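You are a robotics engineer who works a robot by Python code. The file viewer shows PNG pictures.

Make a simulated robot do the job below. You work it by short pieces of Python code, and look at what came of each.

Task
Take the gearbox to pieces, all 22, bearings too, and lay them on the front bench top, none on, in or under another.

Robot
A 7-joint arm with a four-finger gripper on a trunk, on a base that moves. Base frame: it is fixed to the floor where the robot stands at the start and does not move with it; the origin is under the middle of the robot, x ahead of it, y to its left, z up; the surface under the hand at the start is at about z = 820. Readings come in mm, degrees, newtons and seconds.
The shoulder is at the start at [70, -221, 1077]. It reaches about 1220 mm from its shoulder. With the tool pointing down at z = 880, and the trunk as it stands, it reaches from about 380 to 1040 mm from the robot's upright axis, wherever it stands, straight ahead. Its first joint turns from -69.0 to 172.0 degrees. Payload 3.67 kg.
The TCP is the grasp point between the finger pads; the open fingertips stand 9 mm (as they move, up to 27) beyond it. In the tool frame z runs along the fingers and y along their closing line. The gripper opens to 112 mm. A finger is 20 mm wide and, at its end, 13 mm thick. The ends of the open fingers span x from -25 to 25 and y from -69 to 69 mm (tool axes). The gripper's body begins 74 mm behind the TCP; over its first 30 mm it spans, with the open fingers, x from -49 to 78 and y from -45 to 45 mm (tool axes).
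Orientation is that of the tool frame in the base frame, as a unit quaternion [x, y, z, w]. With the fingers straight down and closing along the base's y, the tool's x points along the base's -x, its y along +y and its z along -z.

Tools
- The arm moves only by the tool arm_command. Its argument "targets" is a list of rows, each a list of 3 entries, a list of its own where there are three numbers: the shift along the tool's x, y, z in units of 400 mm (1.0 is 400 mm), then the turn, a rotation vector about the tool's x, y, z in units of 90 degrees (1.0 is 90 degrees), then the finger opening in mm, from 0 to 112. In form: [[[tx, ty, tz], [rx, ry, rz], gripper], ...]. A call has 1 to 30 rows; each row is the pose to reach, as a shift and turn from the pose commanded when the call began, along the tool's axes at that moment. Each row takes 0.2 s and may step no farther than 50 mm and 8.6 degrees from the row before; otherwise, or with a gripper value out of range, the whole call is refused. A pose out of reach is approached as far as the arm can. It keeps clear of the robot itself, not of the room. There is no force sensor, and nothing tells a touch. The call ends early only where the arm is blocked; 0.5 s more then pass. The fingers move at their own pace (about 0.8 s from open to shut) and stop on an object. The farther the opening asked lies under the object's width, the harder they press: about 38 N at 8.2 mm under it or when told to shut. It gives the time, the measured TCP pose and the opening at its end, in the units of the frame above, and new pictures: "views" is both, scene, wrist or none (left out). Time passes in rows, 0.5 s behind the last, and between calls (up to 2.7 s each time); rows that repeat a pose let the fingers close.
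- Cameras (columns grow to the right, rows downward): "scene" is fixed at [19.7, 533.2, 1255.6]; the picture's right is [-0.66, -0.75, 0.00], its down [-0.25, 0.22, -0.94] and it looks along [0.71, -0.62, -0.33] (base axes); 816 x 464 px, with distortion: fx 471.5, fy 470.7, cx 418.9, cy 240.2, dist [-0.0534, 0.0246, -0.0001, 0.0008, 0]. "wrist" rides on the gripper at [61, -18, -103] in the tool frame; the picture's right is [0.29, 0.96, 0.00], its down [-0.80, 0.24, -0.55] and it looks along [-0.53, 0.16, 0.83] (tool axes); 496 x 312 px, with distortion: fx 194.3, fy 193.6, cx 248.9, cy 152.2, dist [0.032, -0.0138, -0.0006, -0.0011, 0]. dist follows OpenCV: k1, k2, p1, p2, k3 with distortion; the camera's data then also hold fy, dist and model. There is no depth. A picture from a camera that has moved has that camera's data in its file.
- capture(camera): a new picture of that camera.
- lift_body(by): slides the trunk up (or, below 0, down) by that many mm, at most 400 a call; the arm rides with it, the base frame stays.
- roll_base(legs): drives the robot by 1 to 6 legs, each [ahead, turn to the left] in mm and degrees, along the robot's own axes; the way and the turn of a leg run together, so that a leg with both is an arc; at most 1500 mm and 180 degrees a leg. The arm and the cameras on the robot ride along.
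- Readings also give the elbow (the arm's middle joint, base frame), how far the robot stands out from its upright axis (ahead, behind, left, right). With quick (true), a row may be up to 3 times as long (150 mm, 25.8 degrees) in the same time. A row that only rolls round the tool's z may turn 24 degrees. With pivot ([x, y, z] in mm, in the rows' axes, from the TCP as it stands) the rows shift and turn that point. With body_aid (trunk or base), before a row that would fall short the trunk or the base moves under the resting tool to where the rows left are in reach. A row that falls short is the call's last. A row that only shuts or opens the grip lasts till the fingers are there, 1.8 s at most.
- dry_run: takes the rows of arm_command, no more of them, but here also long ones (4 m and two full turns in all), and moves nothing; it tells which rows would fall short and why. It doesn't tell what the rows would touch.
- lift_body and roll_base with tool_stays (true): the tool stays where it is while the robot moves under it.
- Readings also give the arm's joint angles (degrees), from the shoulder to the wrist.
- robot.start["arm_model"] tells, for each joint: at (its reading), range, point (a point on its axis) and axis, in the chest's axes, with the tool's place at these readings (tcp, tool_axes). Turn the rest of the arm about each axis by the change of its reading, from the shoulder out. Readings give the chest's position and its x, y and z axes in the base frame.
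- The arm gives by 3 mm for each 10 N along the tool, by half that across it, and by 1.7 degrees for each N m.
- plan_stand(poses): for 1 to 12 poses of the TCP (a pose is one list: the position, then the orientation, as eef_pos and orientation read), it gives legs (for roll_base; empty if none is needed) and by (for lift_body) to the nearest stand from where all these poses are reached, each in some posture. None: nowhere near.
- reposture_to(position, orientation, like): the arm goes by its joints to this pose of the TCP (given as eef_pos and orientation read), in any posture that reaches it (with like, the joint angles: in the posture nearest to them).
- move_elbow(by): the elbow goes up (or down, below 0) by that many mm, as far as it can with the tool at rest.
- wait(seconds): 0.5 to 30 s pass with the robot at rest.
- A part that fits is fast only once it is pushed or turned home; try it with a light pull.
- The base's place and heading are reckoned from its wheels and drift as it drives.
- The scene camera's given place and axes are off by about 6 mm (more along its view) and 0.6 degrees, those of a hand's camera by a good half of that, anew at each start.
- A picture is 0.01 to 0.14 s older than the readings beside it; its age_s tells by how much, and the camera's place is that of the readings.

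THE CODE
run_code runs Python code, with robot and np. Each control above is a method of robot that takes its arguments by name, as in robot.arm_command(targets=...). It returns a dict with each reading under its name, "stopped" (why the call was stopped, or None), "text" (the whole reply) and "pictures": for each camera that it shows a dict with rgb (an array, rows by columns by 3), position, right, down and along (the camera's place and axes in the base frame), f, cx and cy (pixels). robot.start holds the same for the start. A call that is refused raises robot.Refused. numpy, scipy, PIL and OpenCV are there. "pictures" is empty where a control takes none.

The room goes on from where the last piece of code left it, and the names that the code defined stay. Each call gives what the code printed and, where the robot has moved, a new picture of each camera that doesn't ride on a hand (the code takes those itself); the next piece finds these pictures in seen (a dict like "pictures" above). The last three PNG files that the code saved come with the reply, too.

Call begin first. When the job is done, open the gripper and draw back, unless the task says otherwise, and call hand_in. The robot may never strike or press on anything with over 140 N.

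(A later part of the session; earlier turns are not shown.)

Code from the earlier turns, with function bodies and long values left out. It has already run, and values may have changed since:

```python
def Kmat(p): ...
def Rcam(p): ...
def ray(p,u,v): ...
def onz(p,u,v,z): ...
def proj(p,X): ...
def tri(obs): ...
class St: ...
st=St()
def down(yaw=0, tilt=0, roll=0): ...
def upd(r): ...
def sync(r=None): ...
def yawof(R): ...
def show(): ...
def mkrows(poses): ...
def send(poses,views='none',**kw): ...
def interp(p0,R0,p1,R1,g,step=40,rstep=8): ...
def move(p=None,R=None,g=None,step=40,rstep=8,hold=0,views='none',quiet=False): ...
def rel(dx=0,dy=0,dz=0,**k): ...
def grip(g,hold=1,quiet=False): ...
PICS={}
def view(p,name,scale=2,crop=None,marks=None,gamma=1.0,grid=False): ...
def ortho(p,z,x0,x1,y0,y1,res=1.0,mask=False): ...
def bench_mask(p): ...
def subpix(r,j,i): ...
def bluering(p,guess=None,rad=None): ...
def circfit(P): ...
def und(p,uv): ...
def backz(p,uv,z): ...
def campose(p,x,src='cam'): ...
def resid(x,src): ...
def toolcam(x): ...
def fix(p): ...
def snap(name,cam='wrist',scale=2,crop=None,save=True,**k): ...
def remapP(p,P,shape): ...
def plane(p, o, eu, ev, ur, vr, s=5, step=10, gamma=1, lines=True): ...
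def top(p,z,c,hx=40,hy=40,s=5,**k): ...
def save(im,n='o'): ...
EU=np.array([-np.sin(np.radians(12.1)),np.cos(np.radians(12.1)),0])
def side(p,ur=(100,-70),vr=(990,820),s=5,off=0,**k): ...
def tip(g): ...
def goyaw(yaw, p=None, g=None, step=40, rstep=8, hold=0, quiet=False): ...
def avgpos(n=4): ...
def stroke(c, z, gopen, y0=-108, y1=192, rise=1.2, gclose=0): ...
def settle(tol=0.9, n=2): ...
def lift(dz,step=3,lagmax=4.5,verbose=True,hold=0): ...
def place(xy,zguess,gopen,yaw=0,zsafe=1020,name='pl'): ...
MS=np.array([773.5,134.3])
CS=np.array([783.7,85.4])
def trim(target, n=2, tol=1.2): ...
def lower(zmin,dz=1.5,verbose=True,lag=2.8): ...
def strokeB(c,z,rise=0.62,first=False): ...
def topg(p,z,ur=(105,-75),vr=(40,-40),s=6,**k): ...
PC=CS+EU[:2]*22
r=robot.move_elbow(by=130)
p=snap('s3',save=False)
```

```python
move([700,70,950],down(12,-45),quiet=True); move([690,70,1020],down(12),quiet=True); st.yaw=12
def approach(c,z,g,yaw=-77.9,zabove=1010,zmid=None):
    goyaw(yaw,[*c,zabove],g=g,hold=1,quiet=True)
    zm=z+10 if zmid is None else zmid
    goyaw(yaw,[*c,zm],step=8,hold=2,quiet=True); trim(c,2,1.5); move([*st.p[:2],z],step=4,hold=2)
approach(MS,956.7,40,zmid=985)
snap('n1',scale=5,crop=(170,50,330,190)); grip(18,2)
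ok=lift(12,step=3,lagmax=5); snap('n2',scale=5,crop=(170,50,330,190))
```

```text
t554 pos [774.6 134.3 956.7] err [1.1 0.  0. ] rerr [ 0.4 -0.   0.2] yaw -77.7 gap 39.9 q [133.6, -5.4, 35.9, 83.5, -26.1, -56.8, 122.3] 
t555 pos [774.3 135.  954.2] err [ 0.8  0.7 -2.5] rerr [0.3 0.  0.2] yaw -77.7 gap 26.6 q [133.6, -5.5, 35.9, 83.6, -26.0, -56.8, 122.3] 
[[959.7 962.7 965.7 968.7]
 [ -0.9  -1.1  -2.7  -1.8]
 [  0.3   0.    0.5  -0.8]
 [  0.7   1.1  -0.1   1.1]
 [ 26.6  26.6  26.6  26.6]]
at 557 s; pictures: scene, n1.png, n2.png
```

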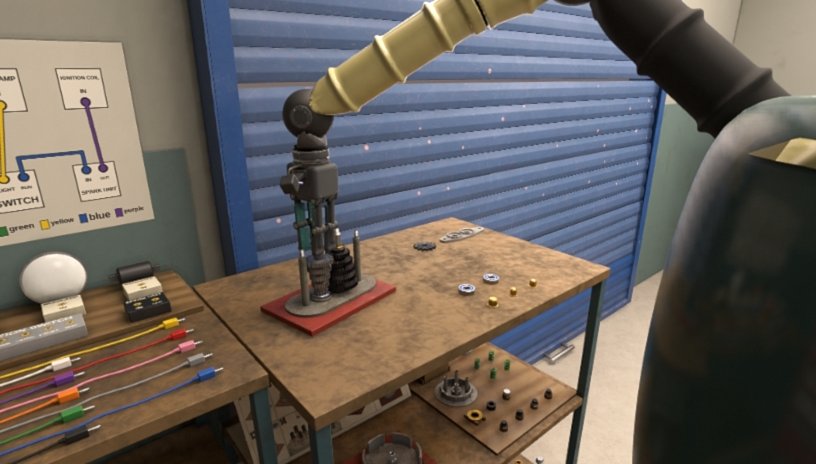

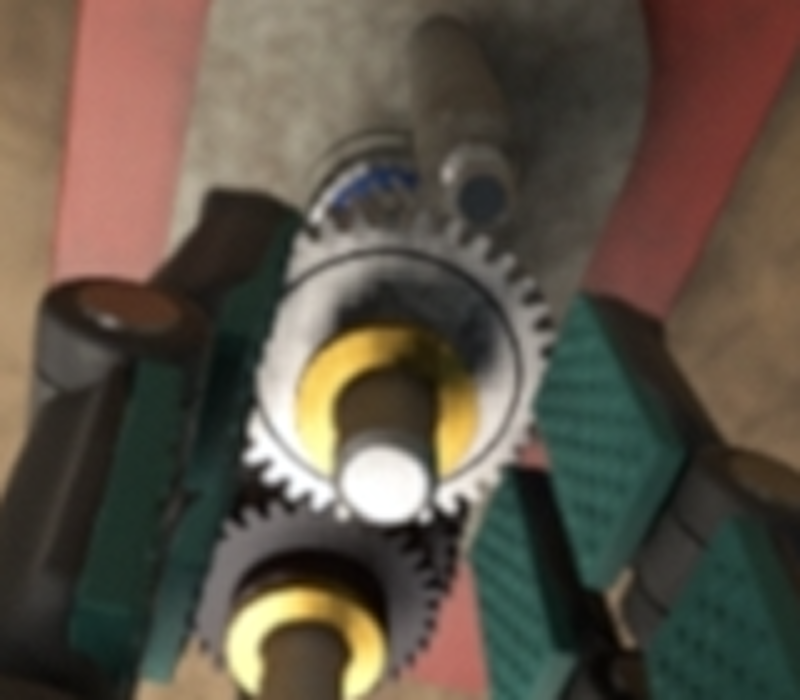

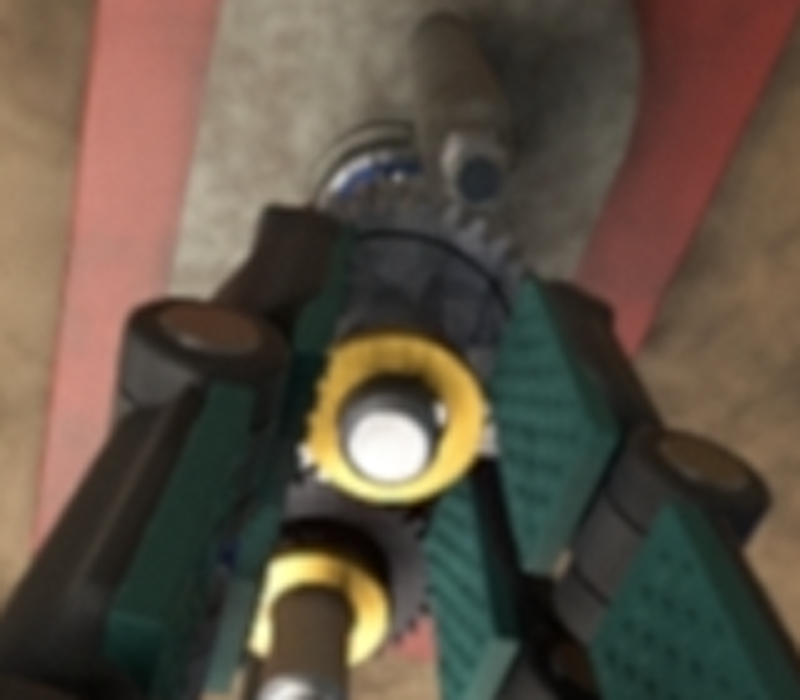

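```python
if lift(21,step=4,lagmax=5):
    place((560,-330),847,38)
    approach(CS,958.2,40,zmid=1000)
    grip(18,2); snap('n1',scale=5,crop=(170,50,330,190))
    ok=lift(9,step=3,lagmax=5); snap('n2',scale=5,crop=(170,50,330,190))
```

```text
[[972.7 976.7 980.7 984.7 988.7 989.7]
 [ -1.    0.5  -0.9   0.3   0.   -0.1]
 [ -0.3   0.3   0.6   0.3  -0.1   0.1]
 [  0.2  -0.1   0.8   0.6  -0.6   0.5]
 [ 26.6  26.6  26.6  26.6  26.6  26.6]]
contact [[851.  849.5 848.  846.5 845.  843.5 842. ]
 [848.6 846.  846.2 845.7 845.7 845.7 845.7]]
gap before release 26.6 26.6
t583 pos [783.2  83.8 958.1] err [ 0.4  0.2 -0.1] rerr [-0.1 -0.1 -0. ] yaw -77.9 gap 40.4 q [134.4, -1.7, 34.2, 86.1, -27.6, -56.4, 120.5] 
t584 pos [783.7  84.4 959.6] err [0.9 0.8 1.4] rerr [ 0.  -0.3 -0.1] yaw -78.0 gap 26.7 q [134.2, -1.3, 34.8, 86.1, -28.6, -56.4, 121.2] 
[[961.2 964.2 967.2]
 [ -1.6  -1.3  -1.4]
 [  0.2   1.5   0.7]
 [ -0.1   0.2   0.7]
 [ 26.7  26.7  26.7]]
at 586 s; pictures: scene, pl.png, n1.png, n2.png
```

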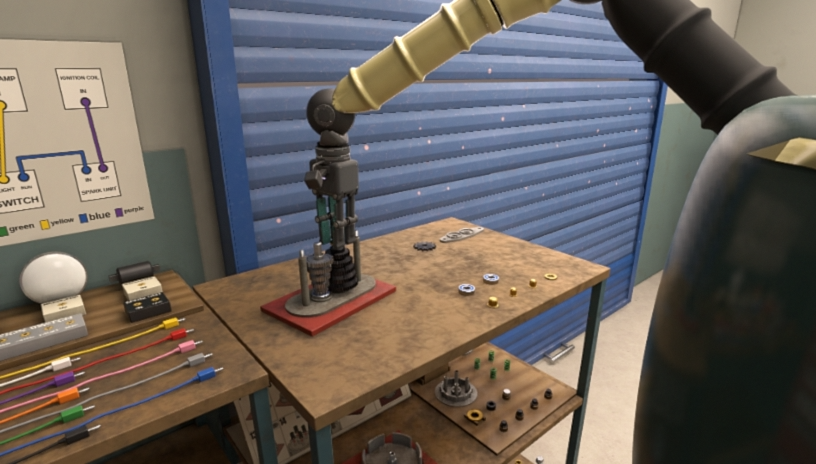

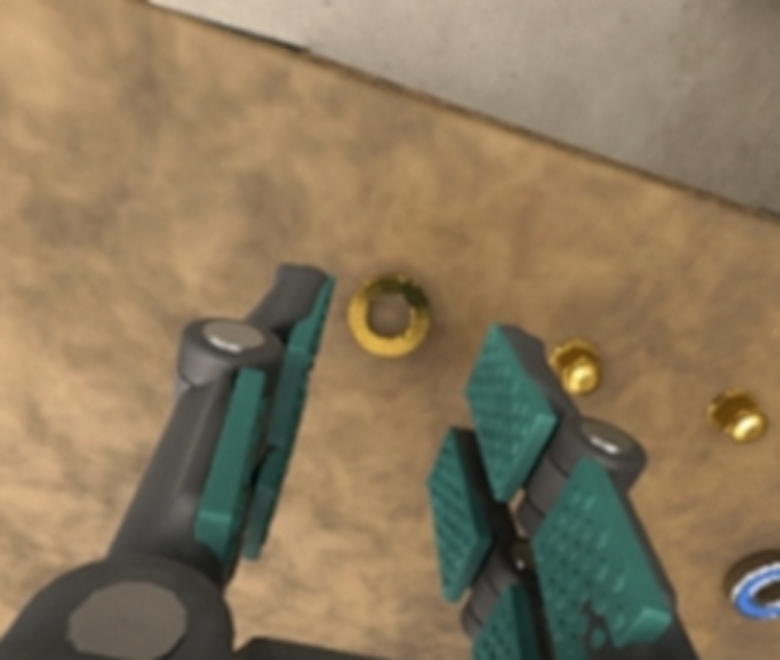

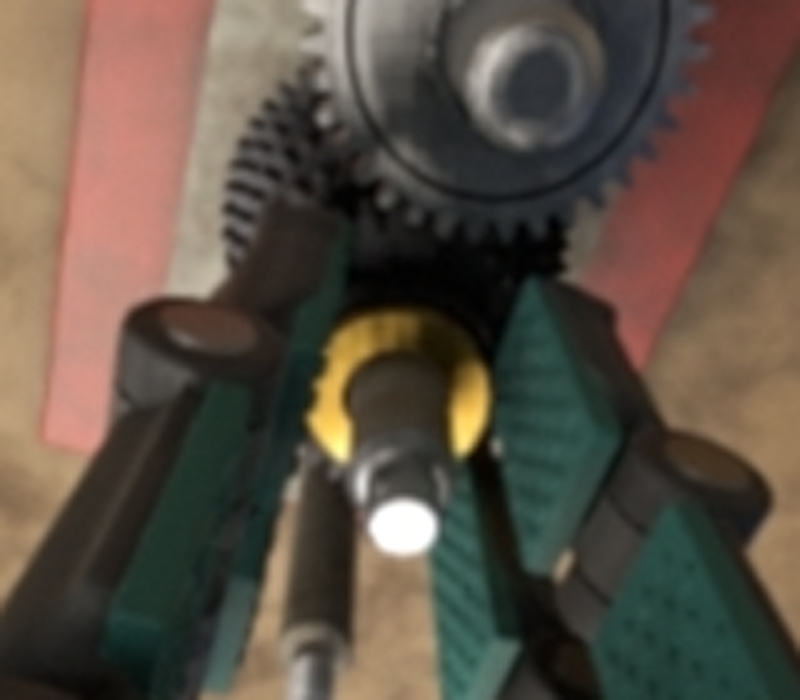

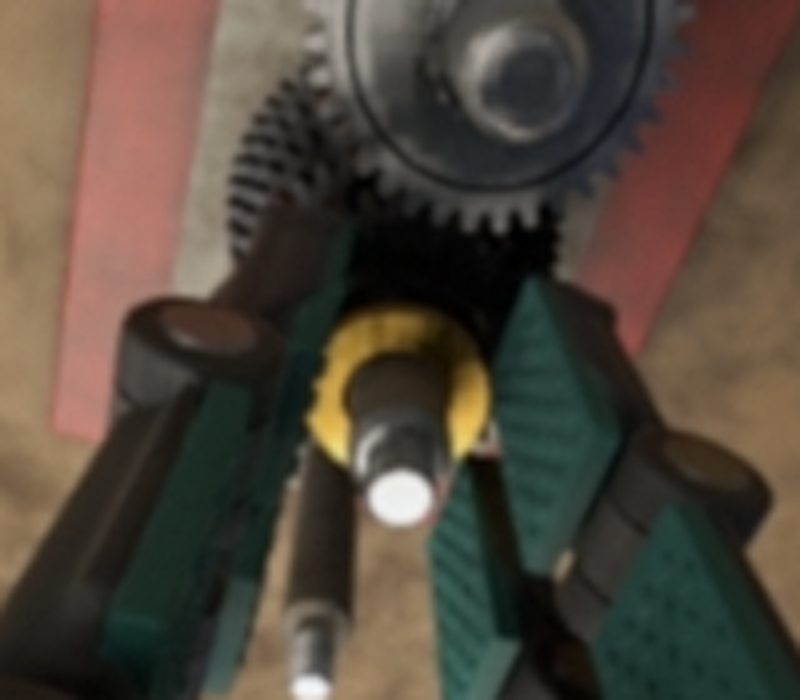

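```python
ok=lift(15,step=3,lagmax=5); snap('n2',scale=5,crop=(170,50,330,190),gamma=.5); snap('sc','scene',scale=8,crop=(285,200,385,320),gamma=.7)
```

```text
[[970.2 973.2 976.2 979.2 982.2]
 [ -0.3   0.9  -0.6  -0.6   0.9]
 [  0.1   0.5   0.1   1.4   1.4]
 [  1.5   1.7   1.    1.4   0.2]
 [ 26.7  26.7  26.7  26.7  26.7]]
at 588 s; pictures: scene, n2.png, sc.png
```

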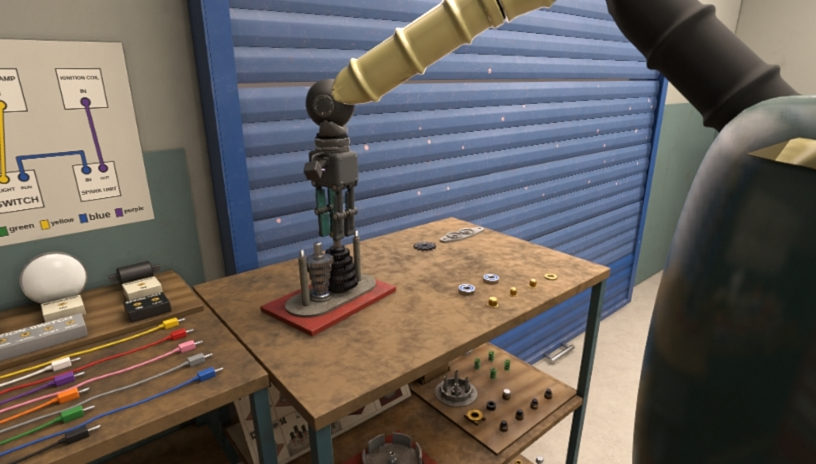

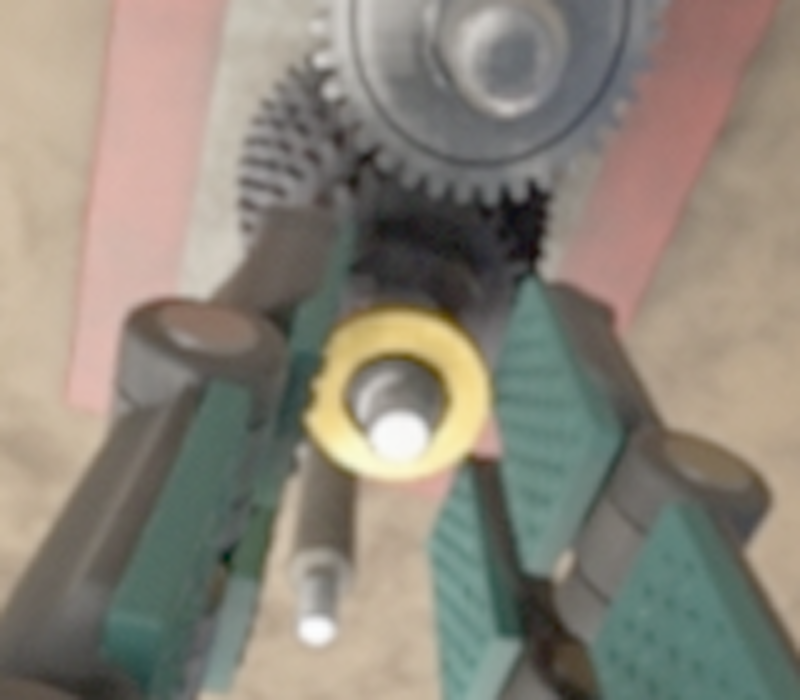

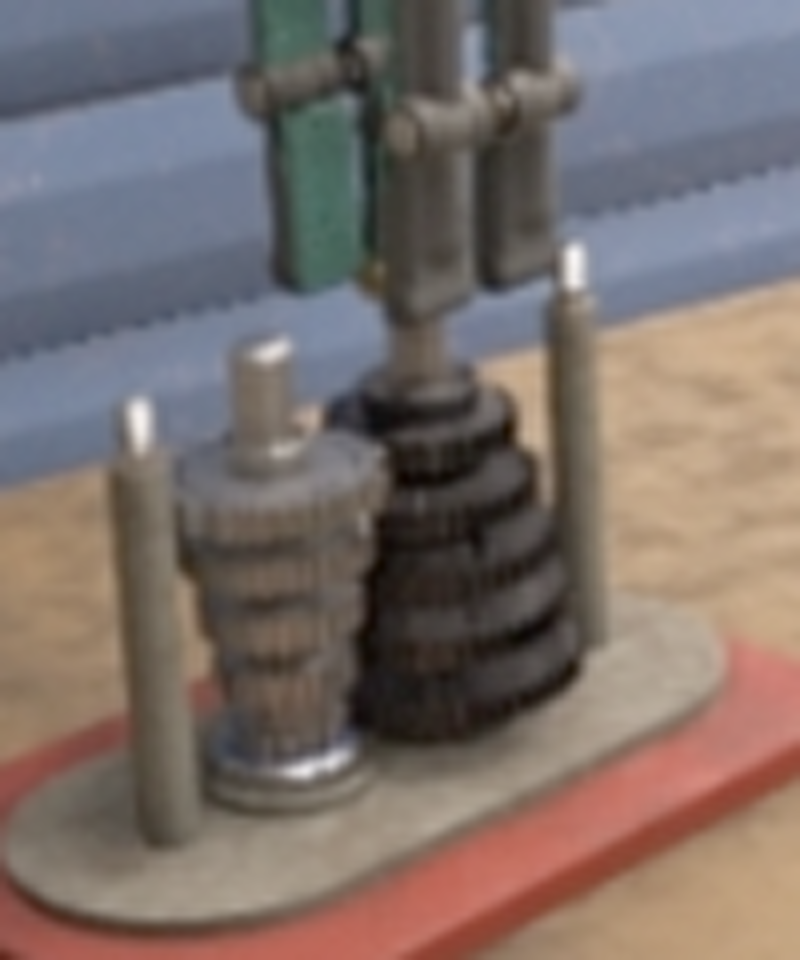

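```python
if lift(27,step=4.5,lagmax=5):
    place((560,-400),847.5,38)
    approach(CS,914.5+tip(46),62,zmid=985)
    grip(34,2); snap('n1',scale=4,crop=(130,0,370,220),gamma=.7)
    ok=lift(15,step=3,lagmax=5); snap('sc','scene',scale=8,crop=(285,200,385,320),gamma=.7)
```

```text
[[ 986.7  991.2  995.7 1000.2 1004.7 1009.2]
 [   0.2    0.     0.2   -0.1    0.3   -0.8]
 [   0.1    0.5    1.     1.1   -0.4   -0.3]
 [   2.     0.2    4.     2.5    2.4    2.8]
 [  26.7   26.7   26.7   26.7   26.7   26.7]]
contact [[851.5 850.  848.5 847.  845.5 844. ]
 [852.3 850.7 847.7 848.1 848.  848. ]]
gap before release 26.3 26.3
t614 pos [783.4  87.2 938.6] err [ 0.5  3.  -2. ] rerr [0.  0.  0.1] yaw -77.8 gap 62.3 q [127.5, 4.8, 44.3, 86.1, -42.5, -60.7, 129.9] 
t615 pos [784.   85.7 939.7] err [ 1.1  1.5 -0.9] rerr [ 0.1 -0.1  0.1] yaw -77.8 gap 43.6 q [127.6, 4.8, 44.2, 86.1, -42.5, -60.6, 129.9] 
[[943.6 946.6 949.6 952.6 955.6]
 [ -2.1  -1.    0.2  -0.6   0.3]
 [  0.3   1.3   0.5   1.2   1.8]
 [  1.6   1.3   1.3   0.9   1.1]
 [ 43.6  43.6  43.6  43.6  43.6]]
at 618 s; pictures: scene, pl.png, n1.png, sc.png
```

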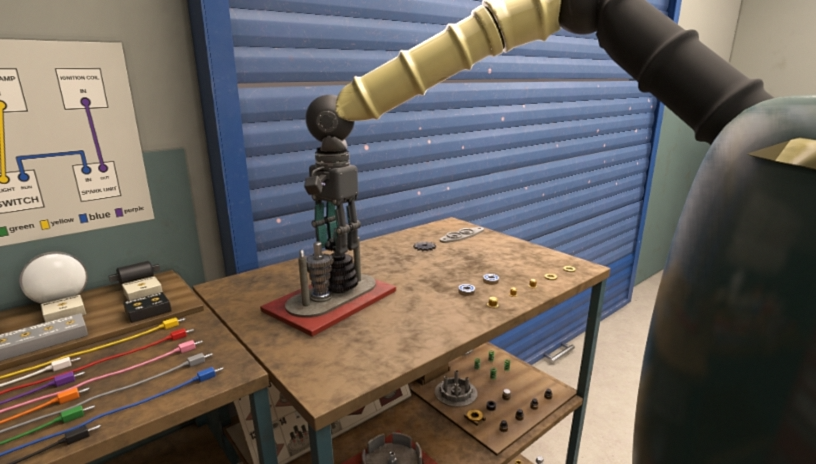

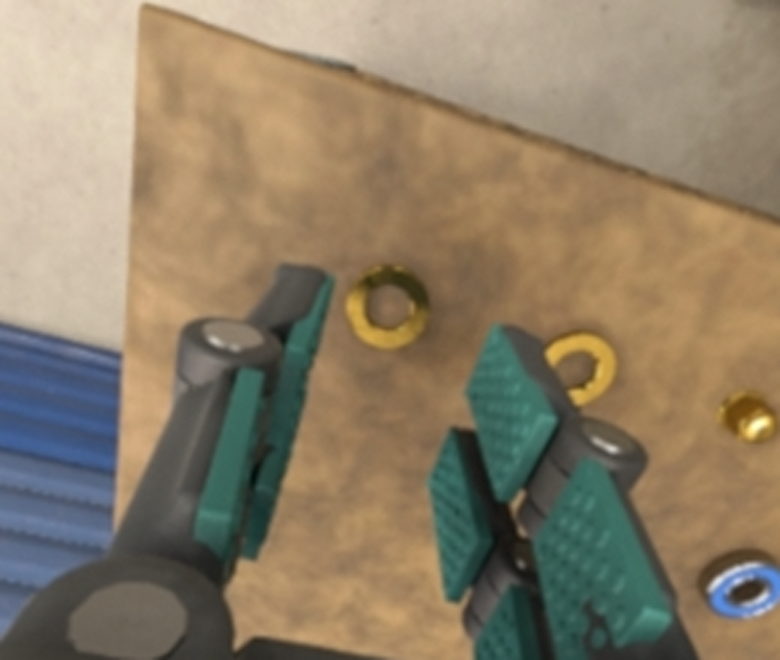

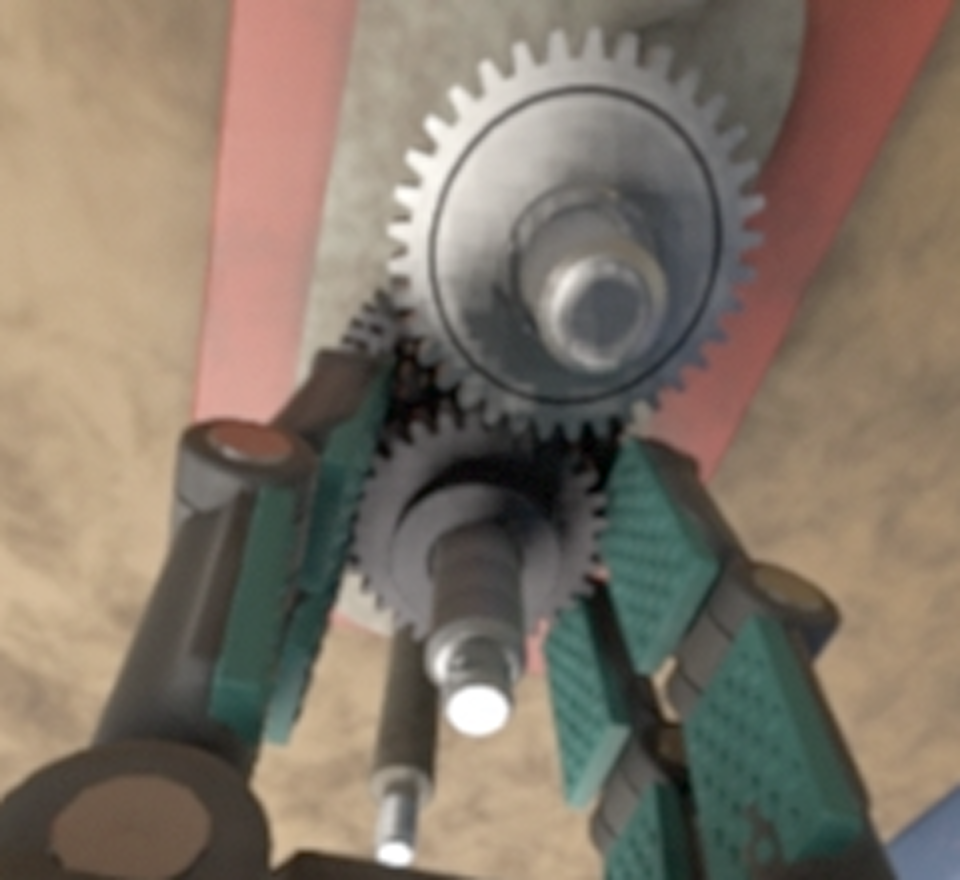

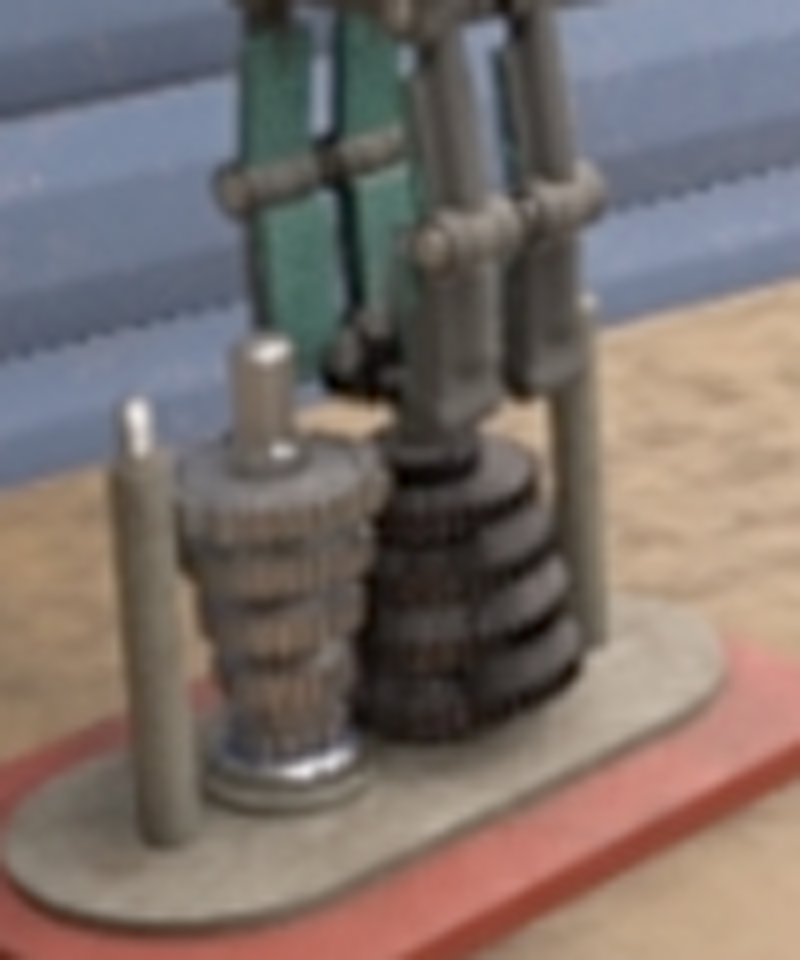

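```python
def offshaft(ztop_tcp):
    return lift(ztop_tcp-st.p[2],step=4,lagmax=5,verbose=False)
def pickgear(c,zb,dia,name='n1',gextra=16):
    approach(c,zb+0.7+tip(dia-2),dia+gextra,zmid=max(zb+tip(dia)+25,960))
    grip(dia-13,2); 
    if abs(st.gap-(dia-3))>4: print('unexpected gap'); snap(name,scale=4,crop=(130,0,370,220),gamma=.7); return False
    ok=lift(16,step=3,lagmax=5)
    a=view(snap(name,save=False),name,4,(130,0,370,220),gamma=.7); b=view(snap('sc','scene',save=False),name,8,(285,210,385,320),gamma=.7)
    save(np.hstack([a,b]),name)
    return ok
if offshaft(1008):
    place((800,-435),846,58)
    pickgear(MS,914.5,57)
```

```text
contact [[850.  848.5 847.  845.5 844.  842.5]
 [850.2 848.9 846.1 846.1 846.1 846. ]]
gap before release 43.6 43.6
t647 pos [774.3 132.9 939.8] err [-0.3  0.7 -0.5] rerr [ 0.1  0.1 -0. ] yaw -77.9 gap 72.8 q [127.1, 0.9, 45.5, 83.9, -41.0, -60.9, 131.8] 
t648 pos [773.8 132.8 939.7] err [-0.8  0.6 -0.6] rerr [0.1 0.3 0.1] yaw -77.8 gap 50.5 q [127.1, 0.9, 45.5, 83.7, -40.8, -61.3, 131.7] 
[[943.3 946.3 949.3 952.3 955.3 956.3]
 [ -0.9  -2.7  -0.9  -0.7   0.2  -1. ]
 [ -0.1  -0.2  -0.7   0.2  -1.7  -1.7]
 [  0.8   1.3   1.8   0.7   1.5   1.5]
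 [ 50.5  50.5  50.5  49.9  49.9  49.9]]
at 651 s; pictures: scene, pl.png, n1.png
```

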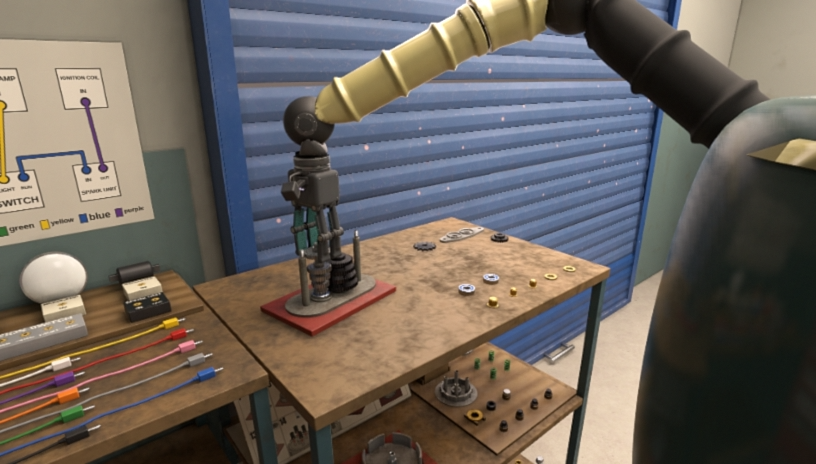

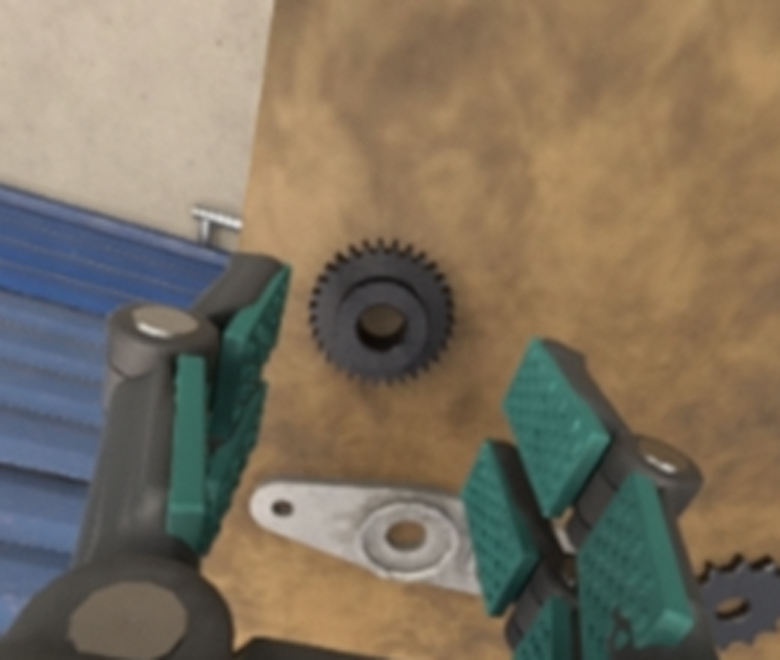

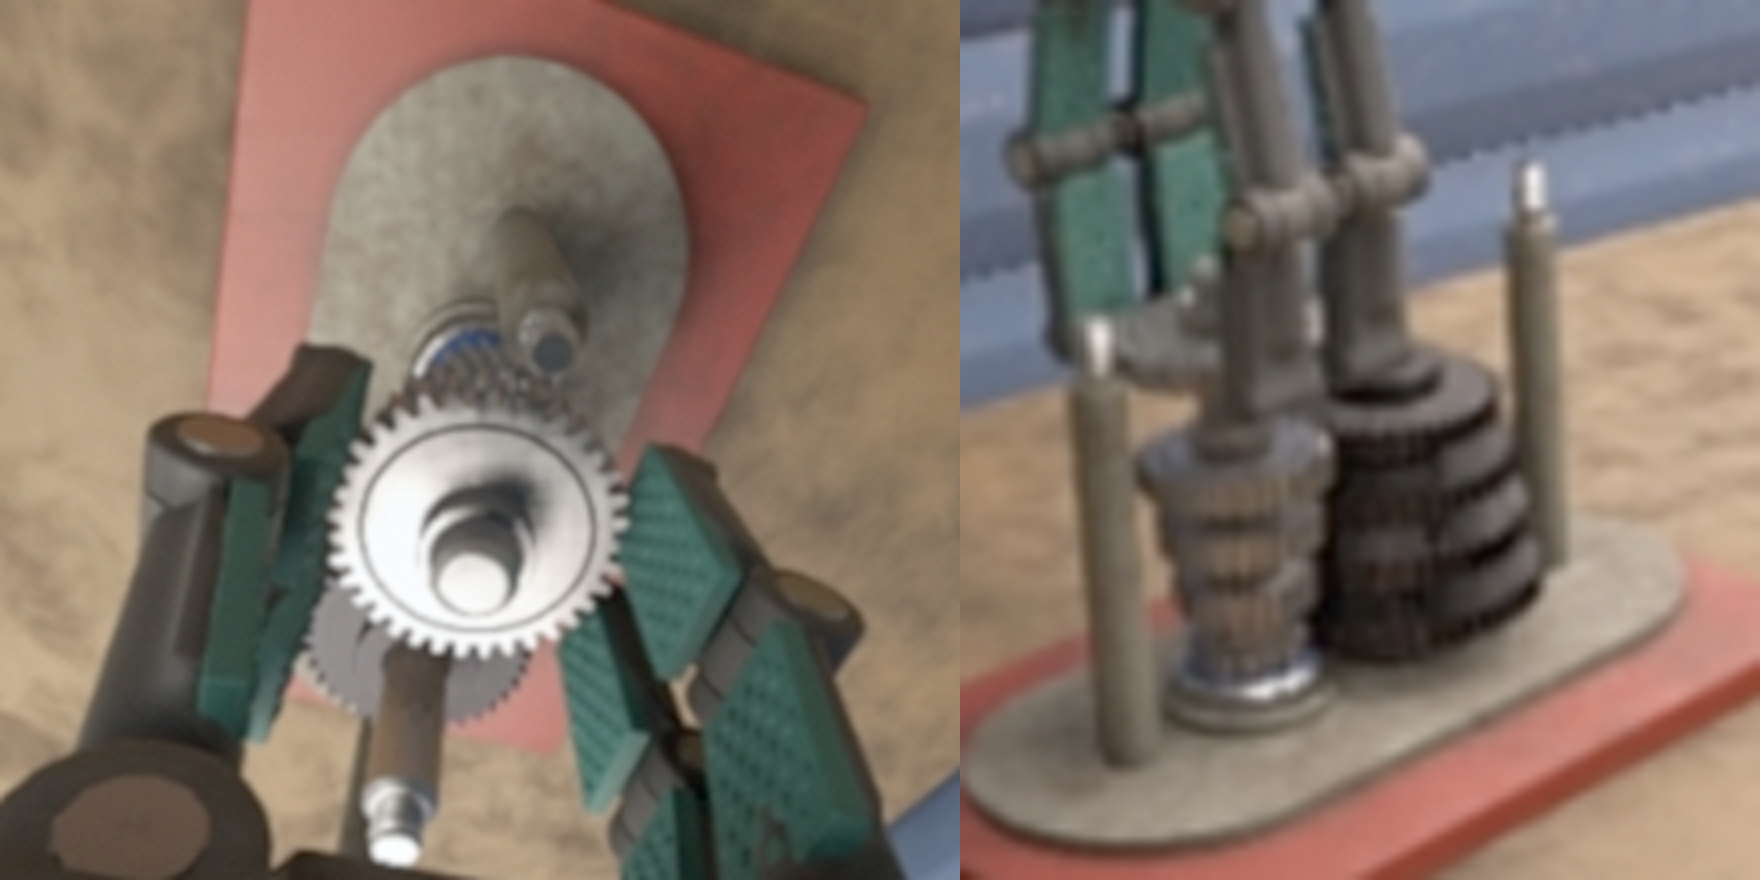

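```python
def approach(c,z,g,yaw=-77.9,zabove=1010,zmid=None):
    goyaw(yaw,[*c,zabove],g=g,hold=1,quiet=True)
    zm=z+10 if zmid is None else zmid
    goyaw(yaw,[*c,zm],step=10,hold=1,quiet=True); e=[st.mp[:2]-c]
    for k in (1,2): move([*c,zm+(z+5-zm)*k/2],step=6,quiet=True); e.append(st.mp[:2]-c)
    e=np.mean(e,0); cc=c-0.7*e if np.linalg.norm(e)>1.2 else c
    move([*cc,z],step=3,hold=2)
def pickgear(c,zb,gap,name='n1',gextra=20):
    approach(c,zb+0.7+tip(gap),gap+gextra,zmid=max(zb+tip(gap)+25,960))
    if st.mp[2]-st.p[2]>3: print('blocked above'); return False
    grip(gap-10,2); 
    if abs(st.gap-gap)>4: print('unexpected gap'); snap(name,scale=4,crop=(130,0,370,220),gamma=.7); return False
    ok=lift(16,step=3,lagmax=5)
    a=view(snap(name,save=False),name,3,(130,0,370,220),gamma=.7); b=view(snap('sc','scene',save=False),name,6,(285,210,385,320),gamma=.7)
    save(np.hstack([a,b]),name)
    return ok
if offshaft(992):
    place((715,-435),845.5,64)
    if pickgear(CS,898.5,51) and offshaft(1008):
        place((800,-340),846,65)
        pickgear(MS,898.5,43,'n2')
```

```text
contact [[849.5 848.  846.5 845.  843.5 842. ]
 [850.  847.7 845.8 845.6 845.5 845.5]]
gap before release 49.9 49.9
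t678 pos [783.7  86.4 924.5] err [ 0.   1.  -0.3] rerr [ 0.1  0.1 -0. ] yaw -77.9 gap 71.3 q [126.7, 4.5, 43.8, 86.1, -42.9, -59.6, 130.2] 
t679 pos [783.3  86.1 924.4] err [-0.4  0.7 -0.4] rerr [-0.   0.2 -0. ] yaw -77.9 gap 52.9 q [126.6, 4.5, 43.8, 86.1, -42.8, -59.8, 130.1] 
[[927.8 930.8 933.8 936.8 939.8 940.8]
 [ -1.1  -2.   -2.2  -1.3  -1.2  -2.1]
 [  1.1  -0.7   1.    0.1  -0.2  -0.2]
 [  1.3   0.5   0.5   0.1   1.4   1.3]
 [ 52.9  52.9  52.9  52.9  52.9  52.9]]
contact [[850.  848.5 847.  845.5 844.  842.5]
 [850.  846.7 847.1 846.7 846.7 846.7]]
gap before release 52.9 52.9
t712 pos [772.6 135.  925.2] err [ 0.2  1.6 -0.3] rerr [ 0.  -0.2 -0.2] yaw -78.1 gap 62.1 q [126.4, 0.6, 45.3, 84.3, -41.8, -59.9, 132.7] 
t713 pos [772.4 135.1 926.1] err [-0.   1.7  0.6] rerr [ 0.  -0.2 -0.2] yaw -78.1 gap 40.9 q [126.4, 0.6, 45.3, 84.3, -41.8, -59.8, 132.7] 
[[928.5 931.5 934.5 937.5 940.5 941.5]
 [ -0.   -0.5  -0.9  -1.3  -1.7  -2.4]
 [  0.5  -0.    0.7   1.1  -0.3  -0.3]
 [  1.5   2.2   2.3   0.9   1.1   0.7]
 [ 40.9  40.9  40.9  40.9  40.9  40.9]]
at 716 s; pictures: scene, n1.png, pl.png, n2.png
```

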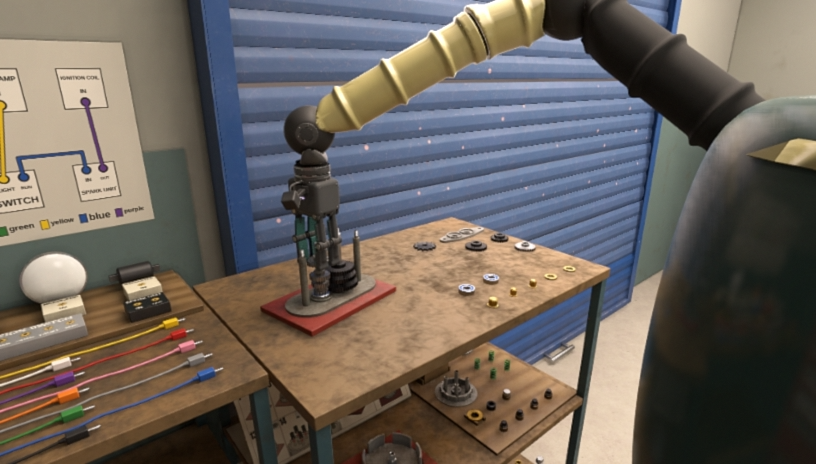

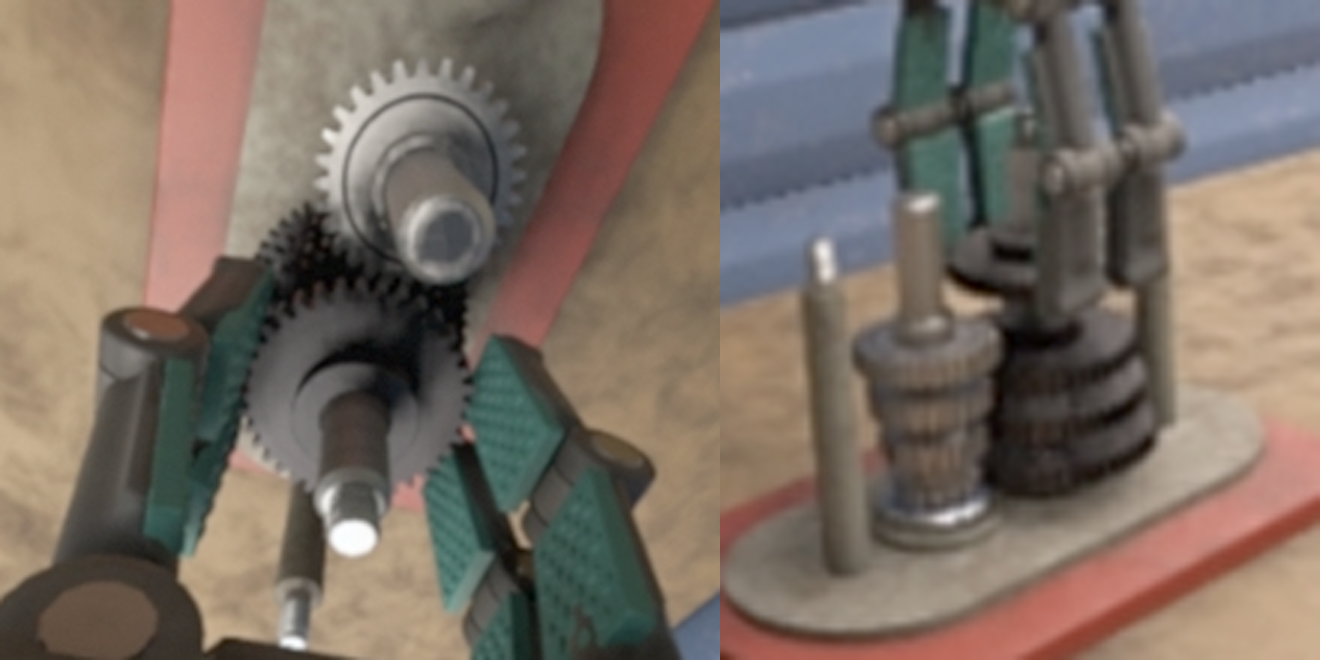

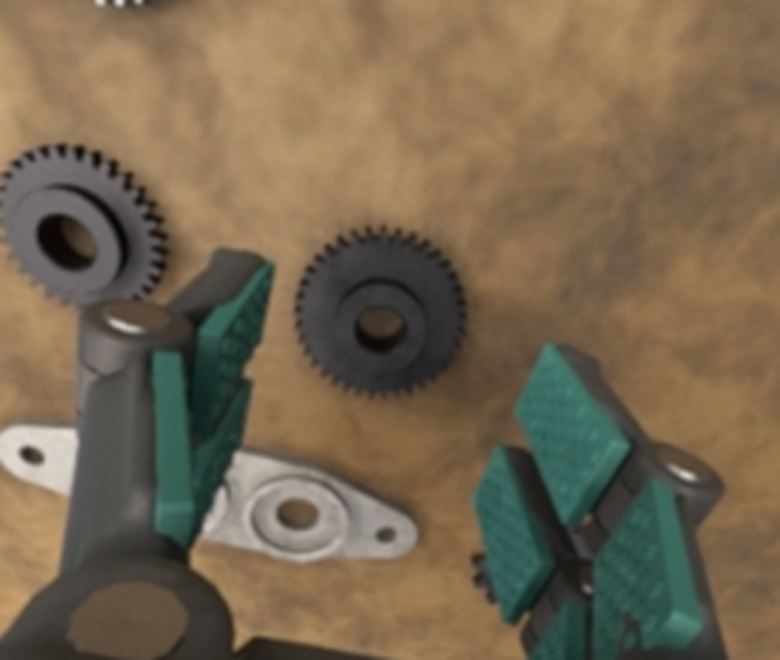

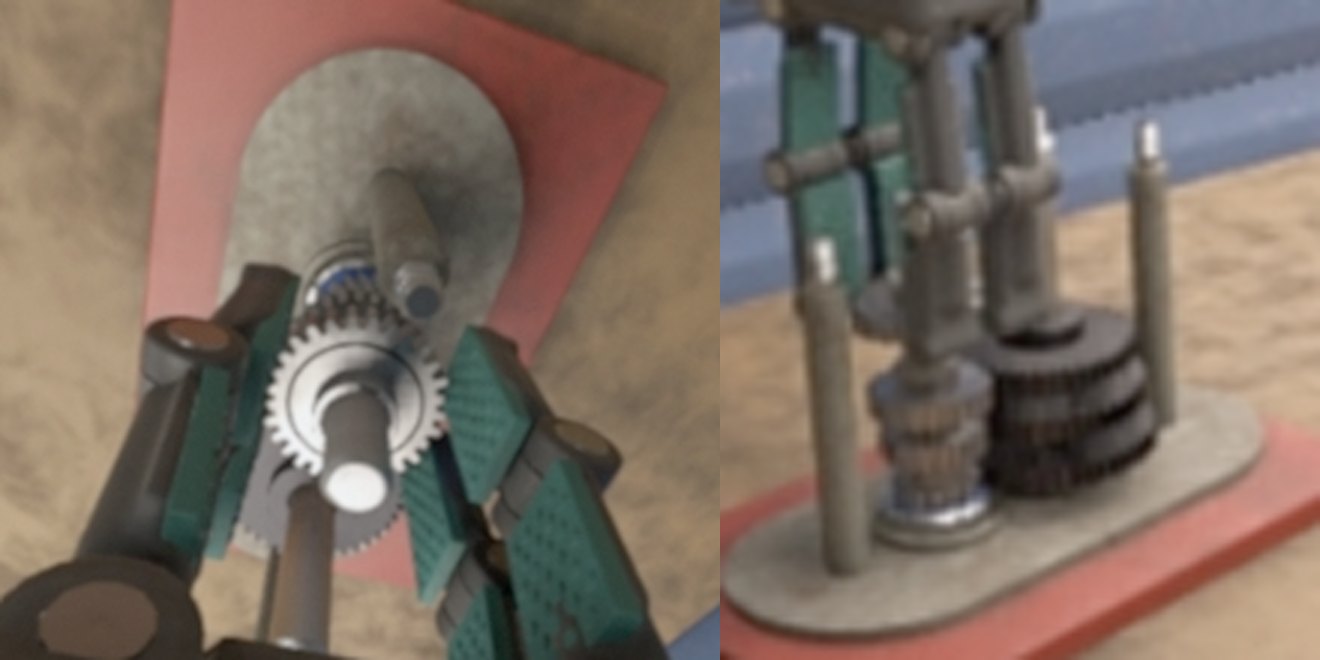

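```python
if offshaft(992):
    place((715,-340),846.5,54)
    if pickgear(CS,882.5,59,gextra=18) and offshaft(1008):
        place((800,-240),845.5,71)
        pickgear(MS,882.5,35,'n2')
```

```text
contact [[850.5 849.  847.5 846.  844.5 843. ]
 [849.3 847.9 847.4 847.3 846.6 846.6]]
gap before release 40.9 40.9
t746 pos [783.8  84.8 907.7] err [ 0.1  0.2 -0.1] rerr [-0.2 -0.   0.1] yaw -77.8 gap 76.6 q [125.3, 4.7, 43.9, 86.5, -44.7, -58.7, 131.1] 
t747 pos [783.7  84.7 907.7] err [-0.   0.1 -0.1] rerr [-0.1  0.1  0.1] yaw -77.8 gap 58.8 q [125.3, 4.7, 43.9, 86.4, -44.6, -58.8, 131.0] 
[[910.8 913.8 916.8 919.8 922.8 923.8]
 [ -0.5  -1.5  -1.6  -1.1  -0.9  -1.9]
 [  0.6   0.9   0.1   0.9   1.7   1.7]
 [ -0.2   0.6  -0.7   0.5   1.3   1.3]
 [ 58.8  58.8  58.8  58.8  58.8  58.8]]
contact [[849.5 848.  846.5 845.  843.5 842.  840.5]
 [847.9 846.9 846.9 844.6 844.6 844.6 844.6]]
gap before release 58.8 58.8
t783 pos [774.7 133.6 912.1] err [ 1.2 -0.7  2.1] rerr [-0.1  0.1 -0.1] yaw -78.0 gap 55.3 q [125.2, 0.5, 45.1, 84.2, -42.7, -59.4, 132.9] 
t784 pos [774.2 133.4 912. ] err [ 0.7 -0.9  2. ] rerr [-0.2  0.3 -0. ] yaw -77.9 gap 34.8 q [125.1, 0.5, 45.1, 84.2, -42.7, -59.5, 132.8] 
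[[913.  916.  919.  922.  925.  926. ]
 [ -0.7  -0.1   0.7   0.3  -0.8  -1.8]
 [  0.   -0.3  -0.3   0.3   0.2   0.2]
 [ -0.9   0.4  -0.1  -0.2  -0.6  -0.6]
 [ 34.8  34.8  34.8  34.8  34.8  34.8]]
at 787 s; pictures: scene, n1.png, pl.png, n2.png
```

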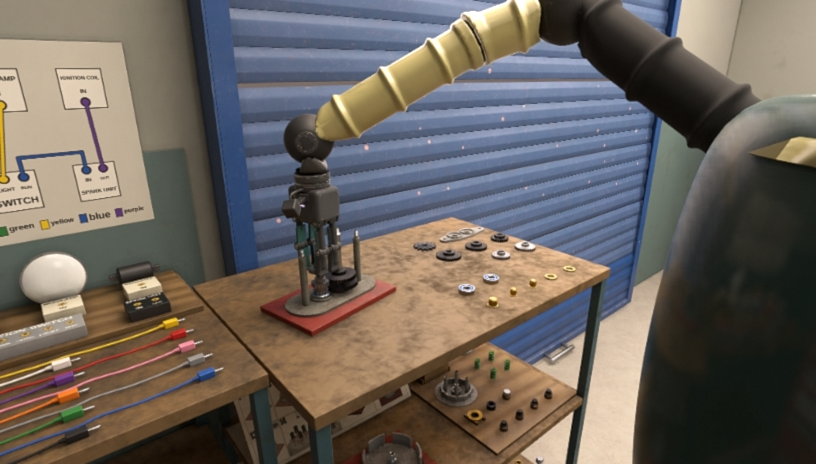

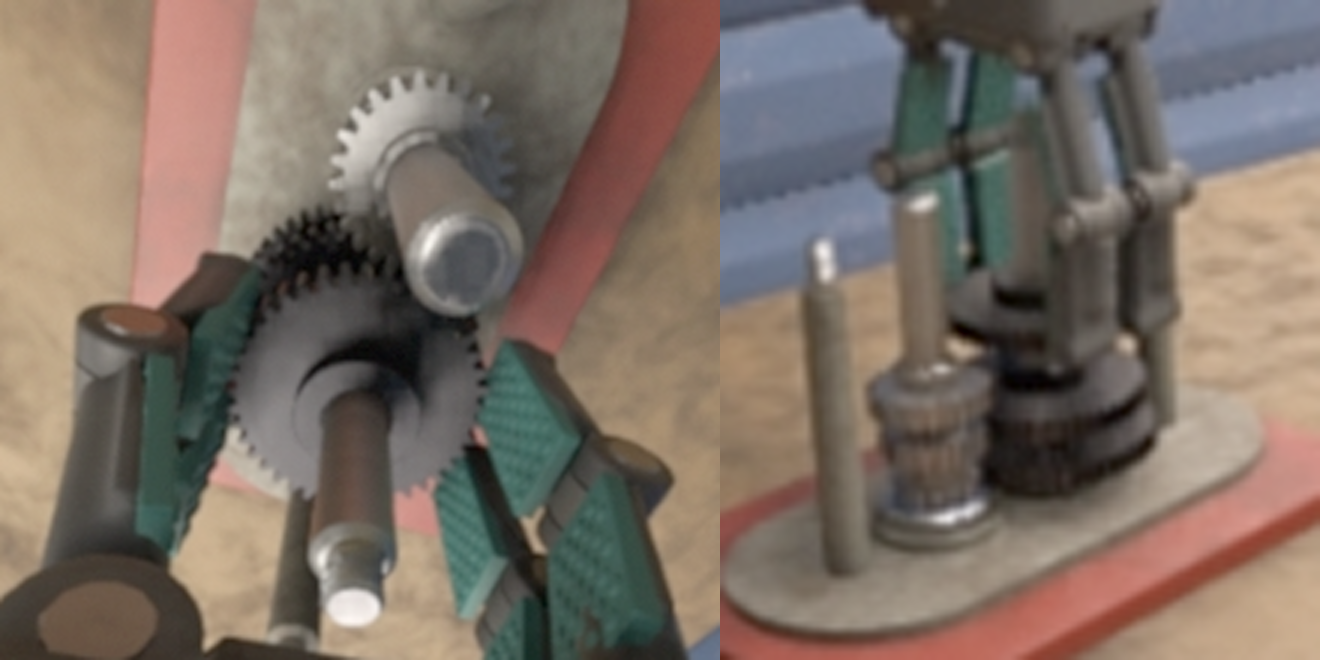

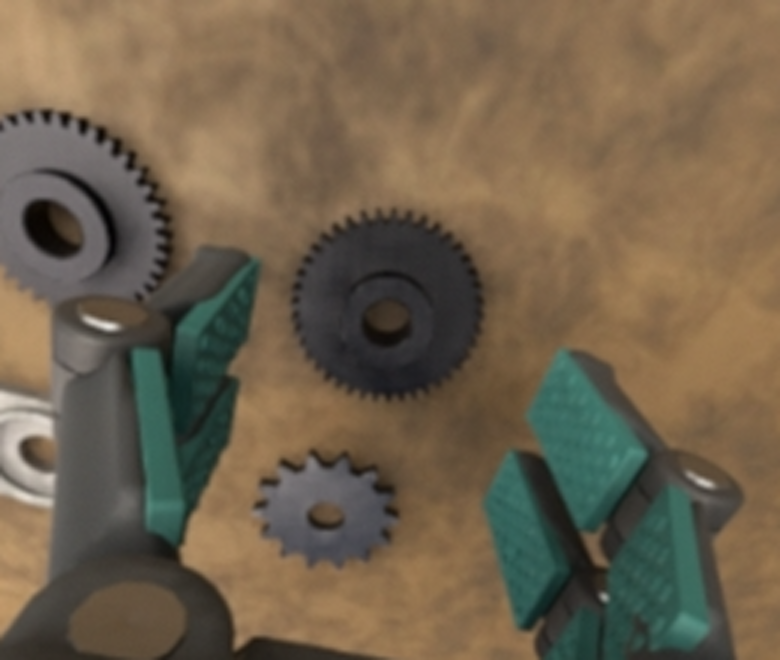

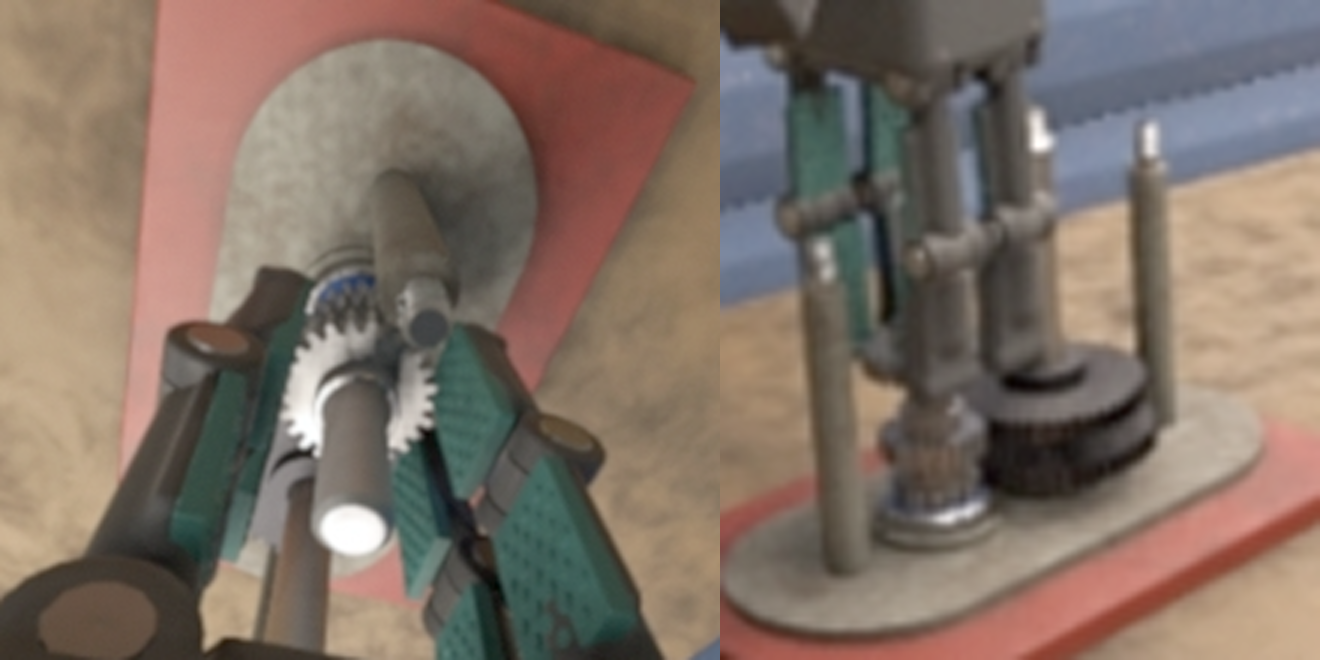

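```python
if offshaft(992):
    place((715,-240),847.5,48)
    pickgear(CS,875.7,26.6,gextra=16)
```

```text
contact [[851.5 850.  848.5 847.  845.5]
 [851.5 850.1 847.7 849.8 849.7]]
gap before release 34.8 34.8
t818 pos [783.  84. 904.] err [ 0.  -0.3  0.6] rerr [-0.2 -0.  -0. ] yaw -77.9 gap 42.8 q [125.0, 4.8, 44.1, 86.7, -45.2, -58.6, 131.5] 
t819 pos [783.6  84.9 904.1] err [0.6 0.6 0.7] rerr [-0.1 -0.1 -0. ] yaw -77.9 gap 28.1 q [124.9, 4.8, 44.1, 86.7, -45.2, -58.6, 131.5] 
[[906.4 909.4 912.4 915.4 918.4 919.4]
 [ -1.4  -1.6  -0.5  -2.   -0.5  -1.3]
 [  0.9   1.1   0.8   0.1   1.    0.7]
 [  2.    2.1   1.1   0.6   1.    1.2]
 [ 27.8  27.8  27.8  27.8  27.8  27.8]]
at 822 s; pictures: scene, pl.png, n1.png
```

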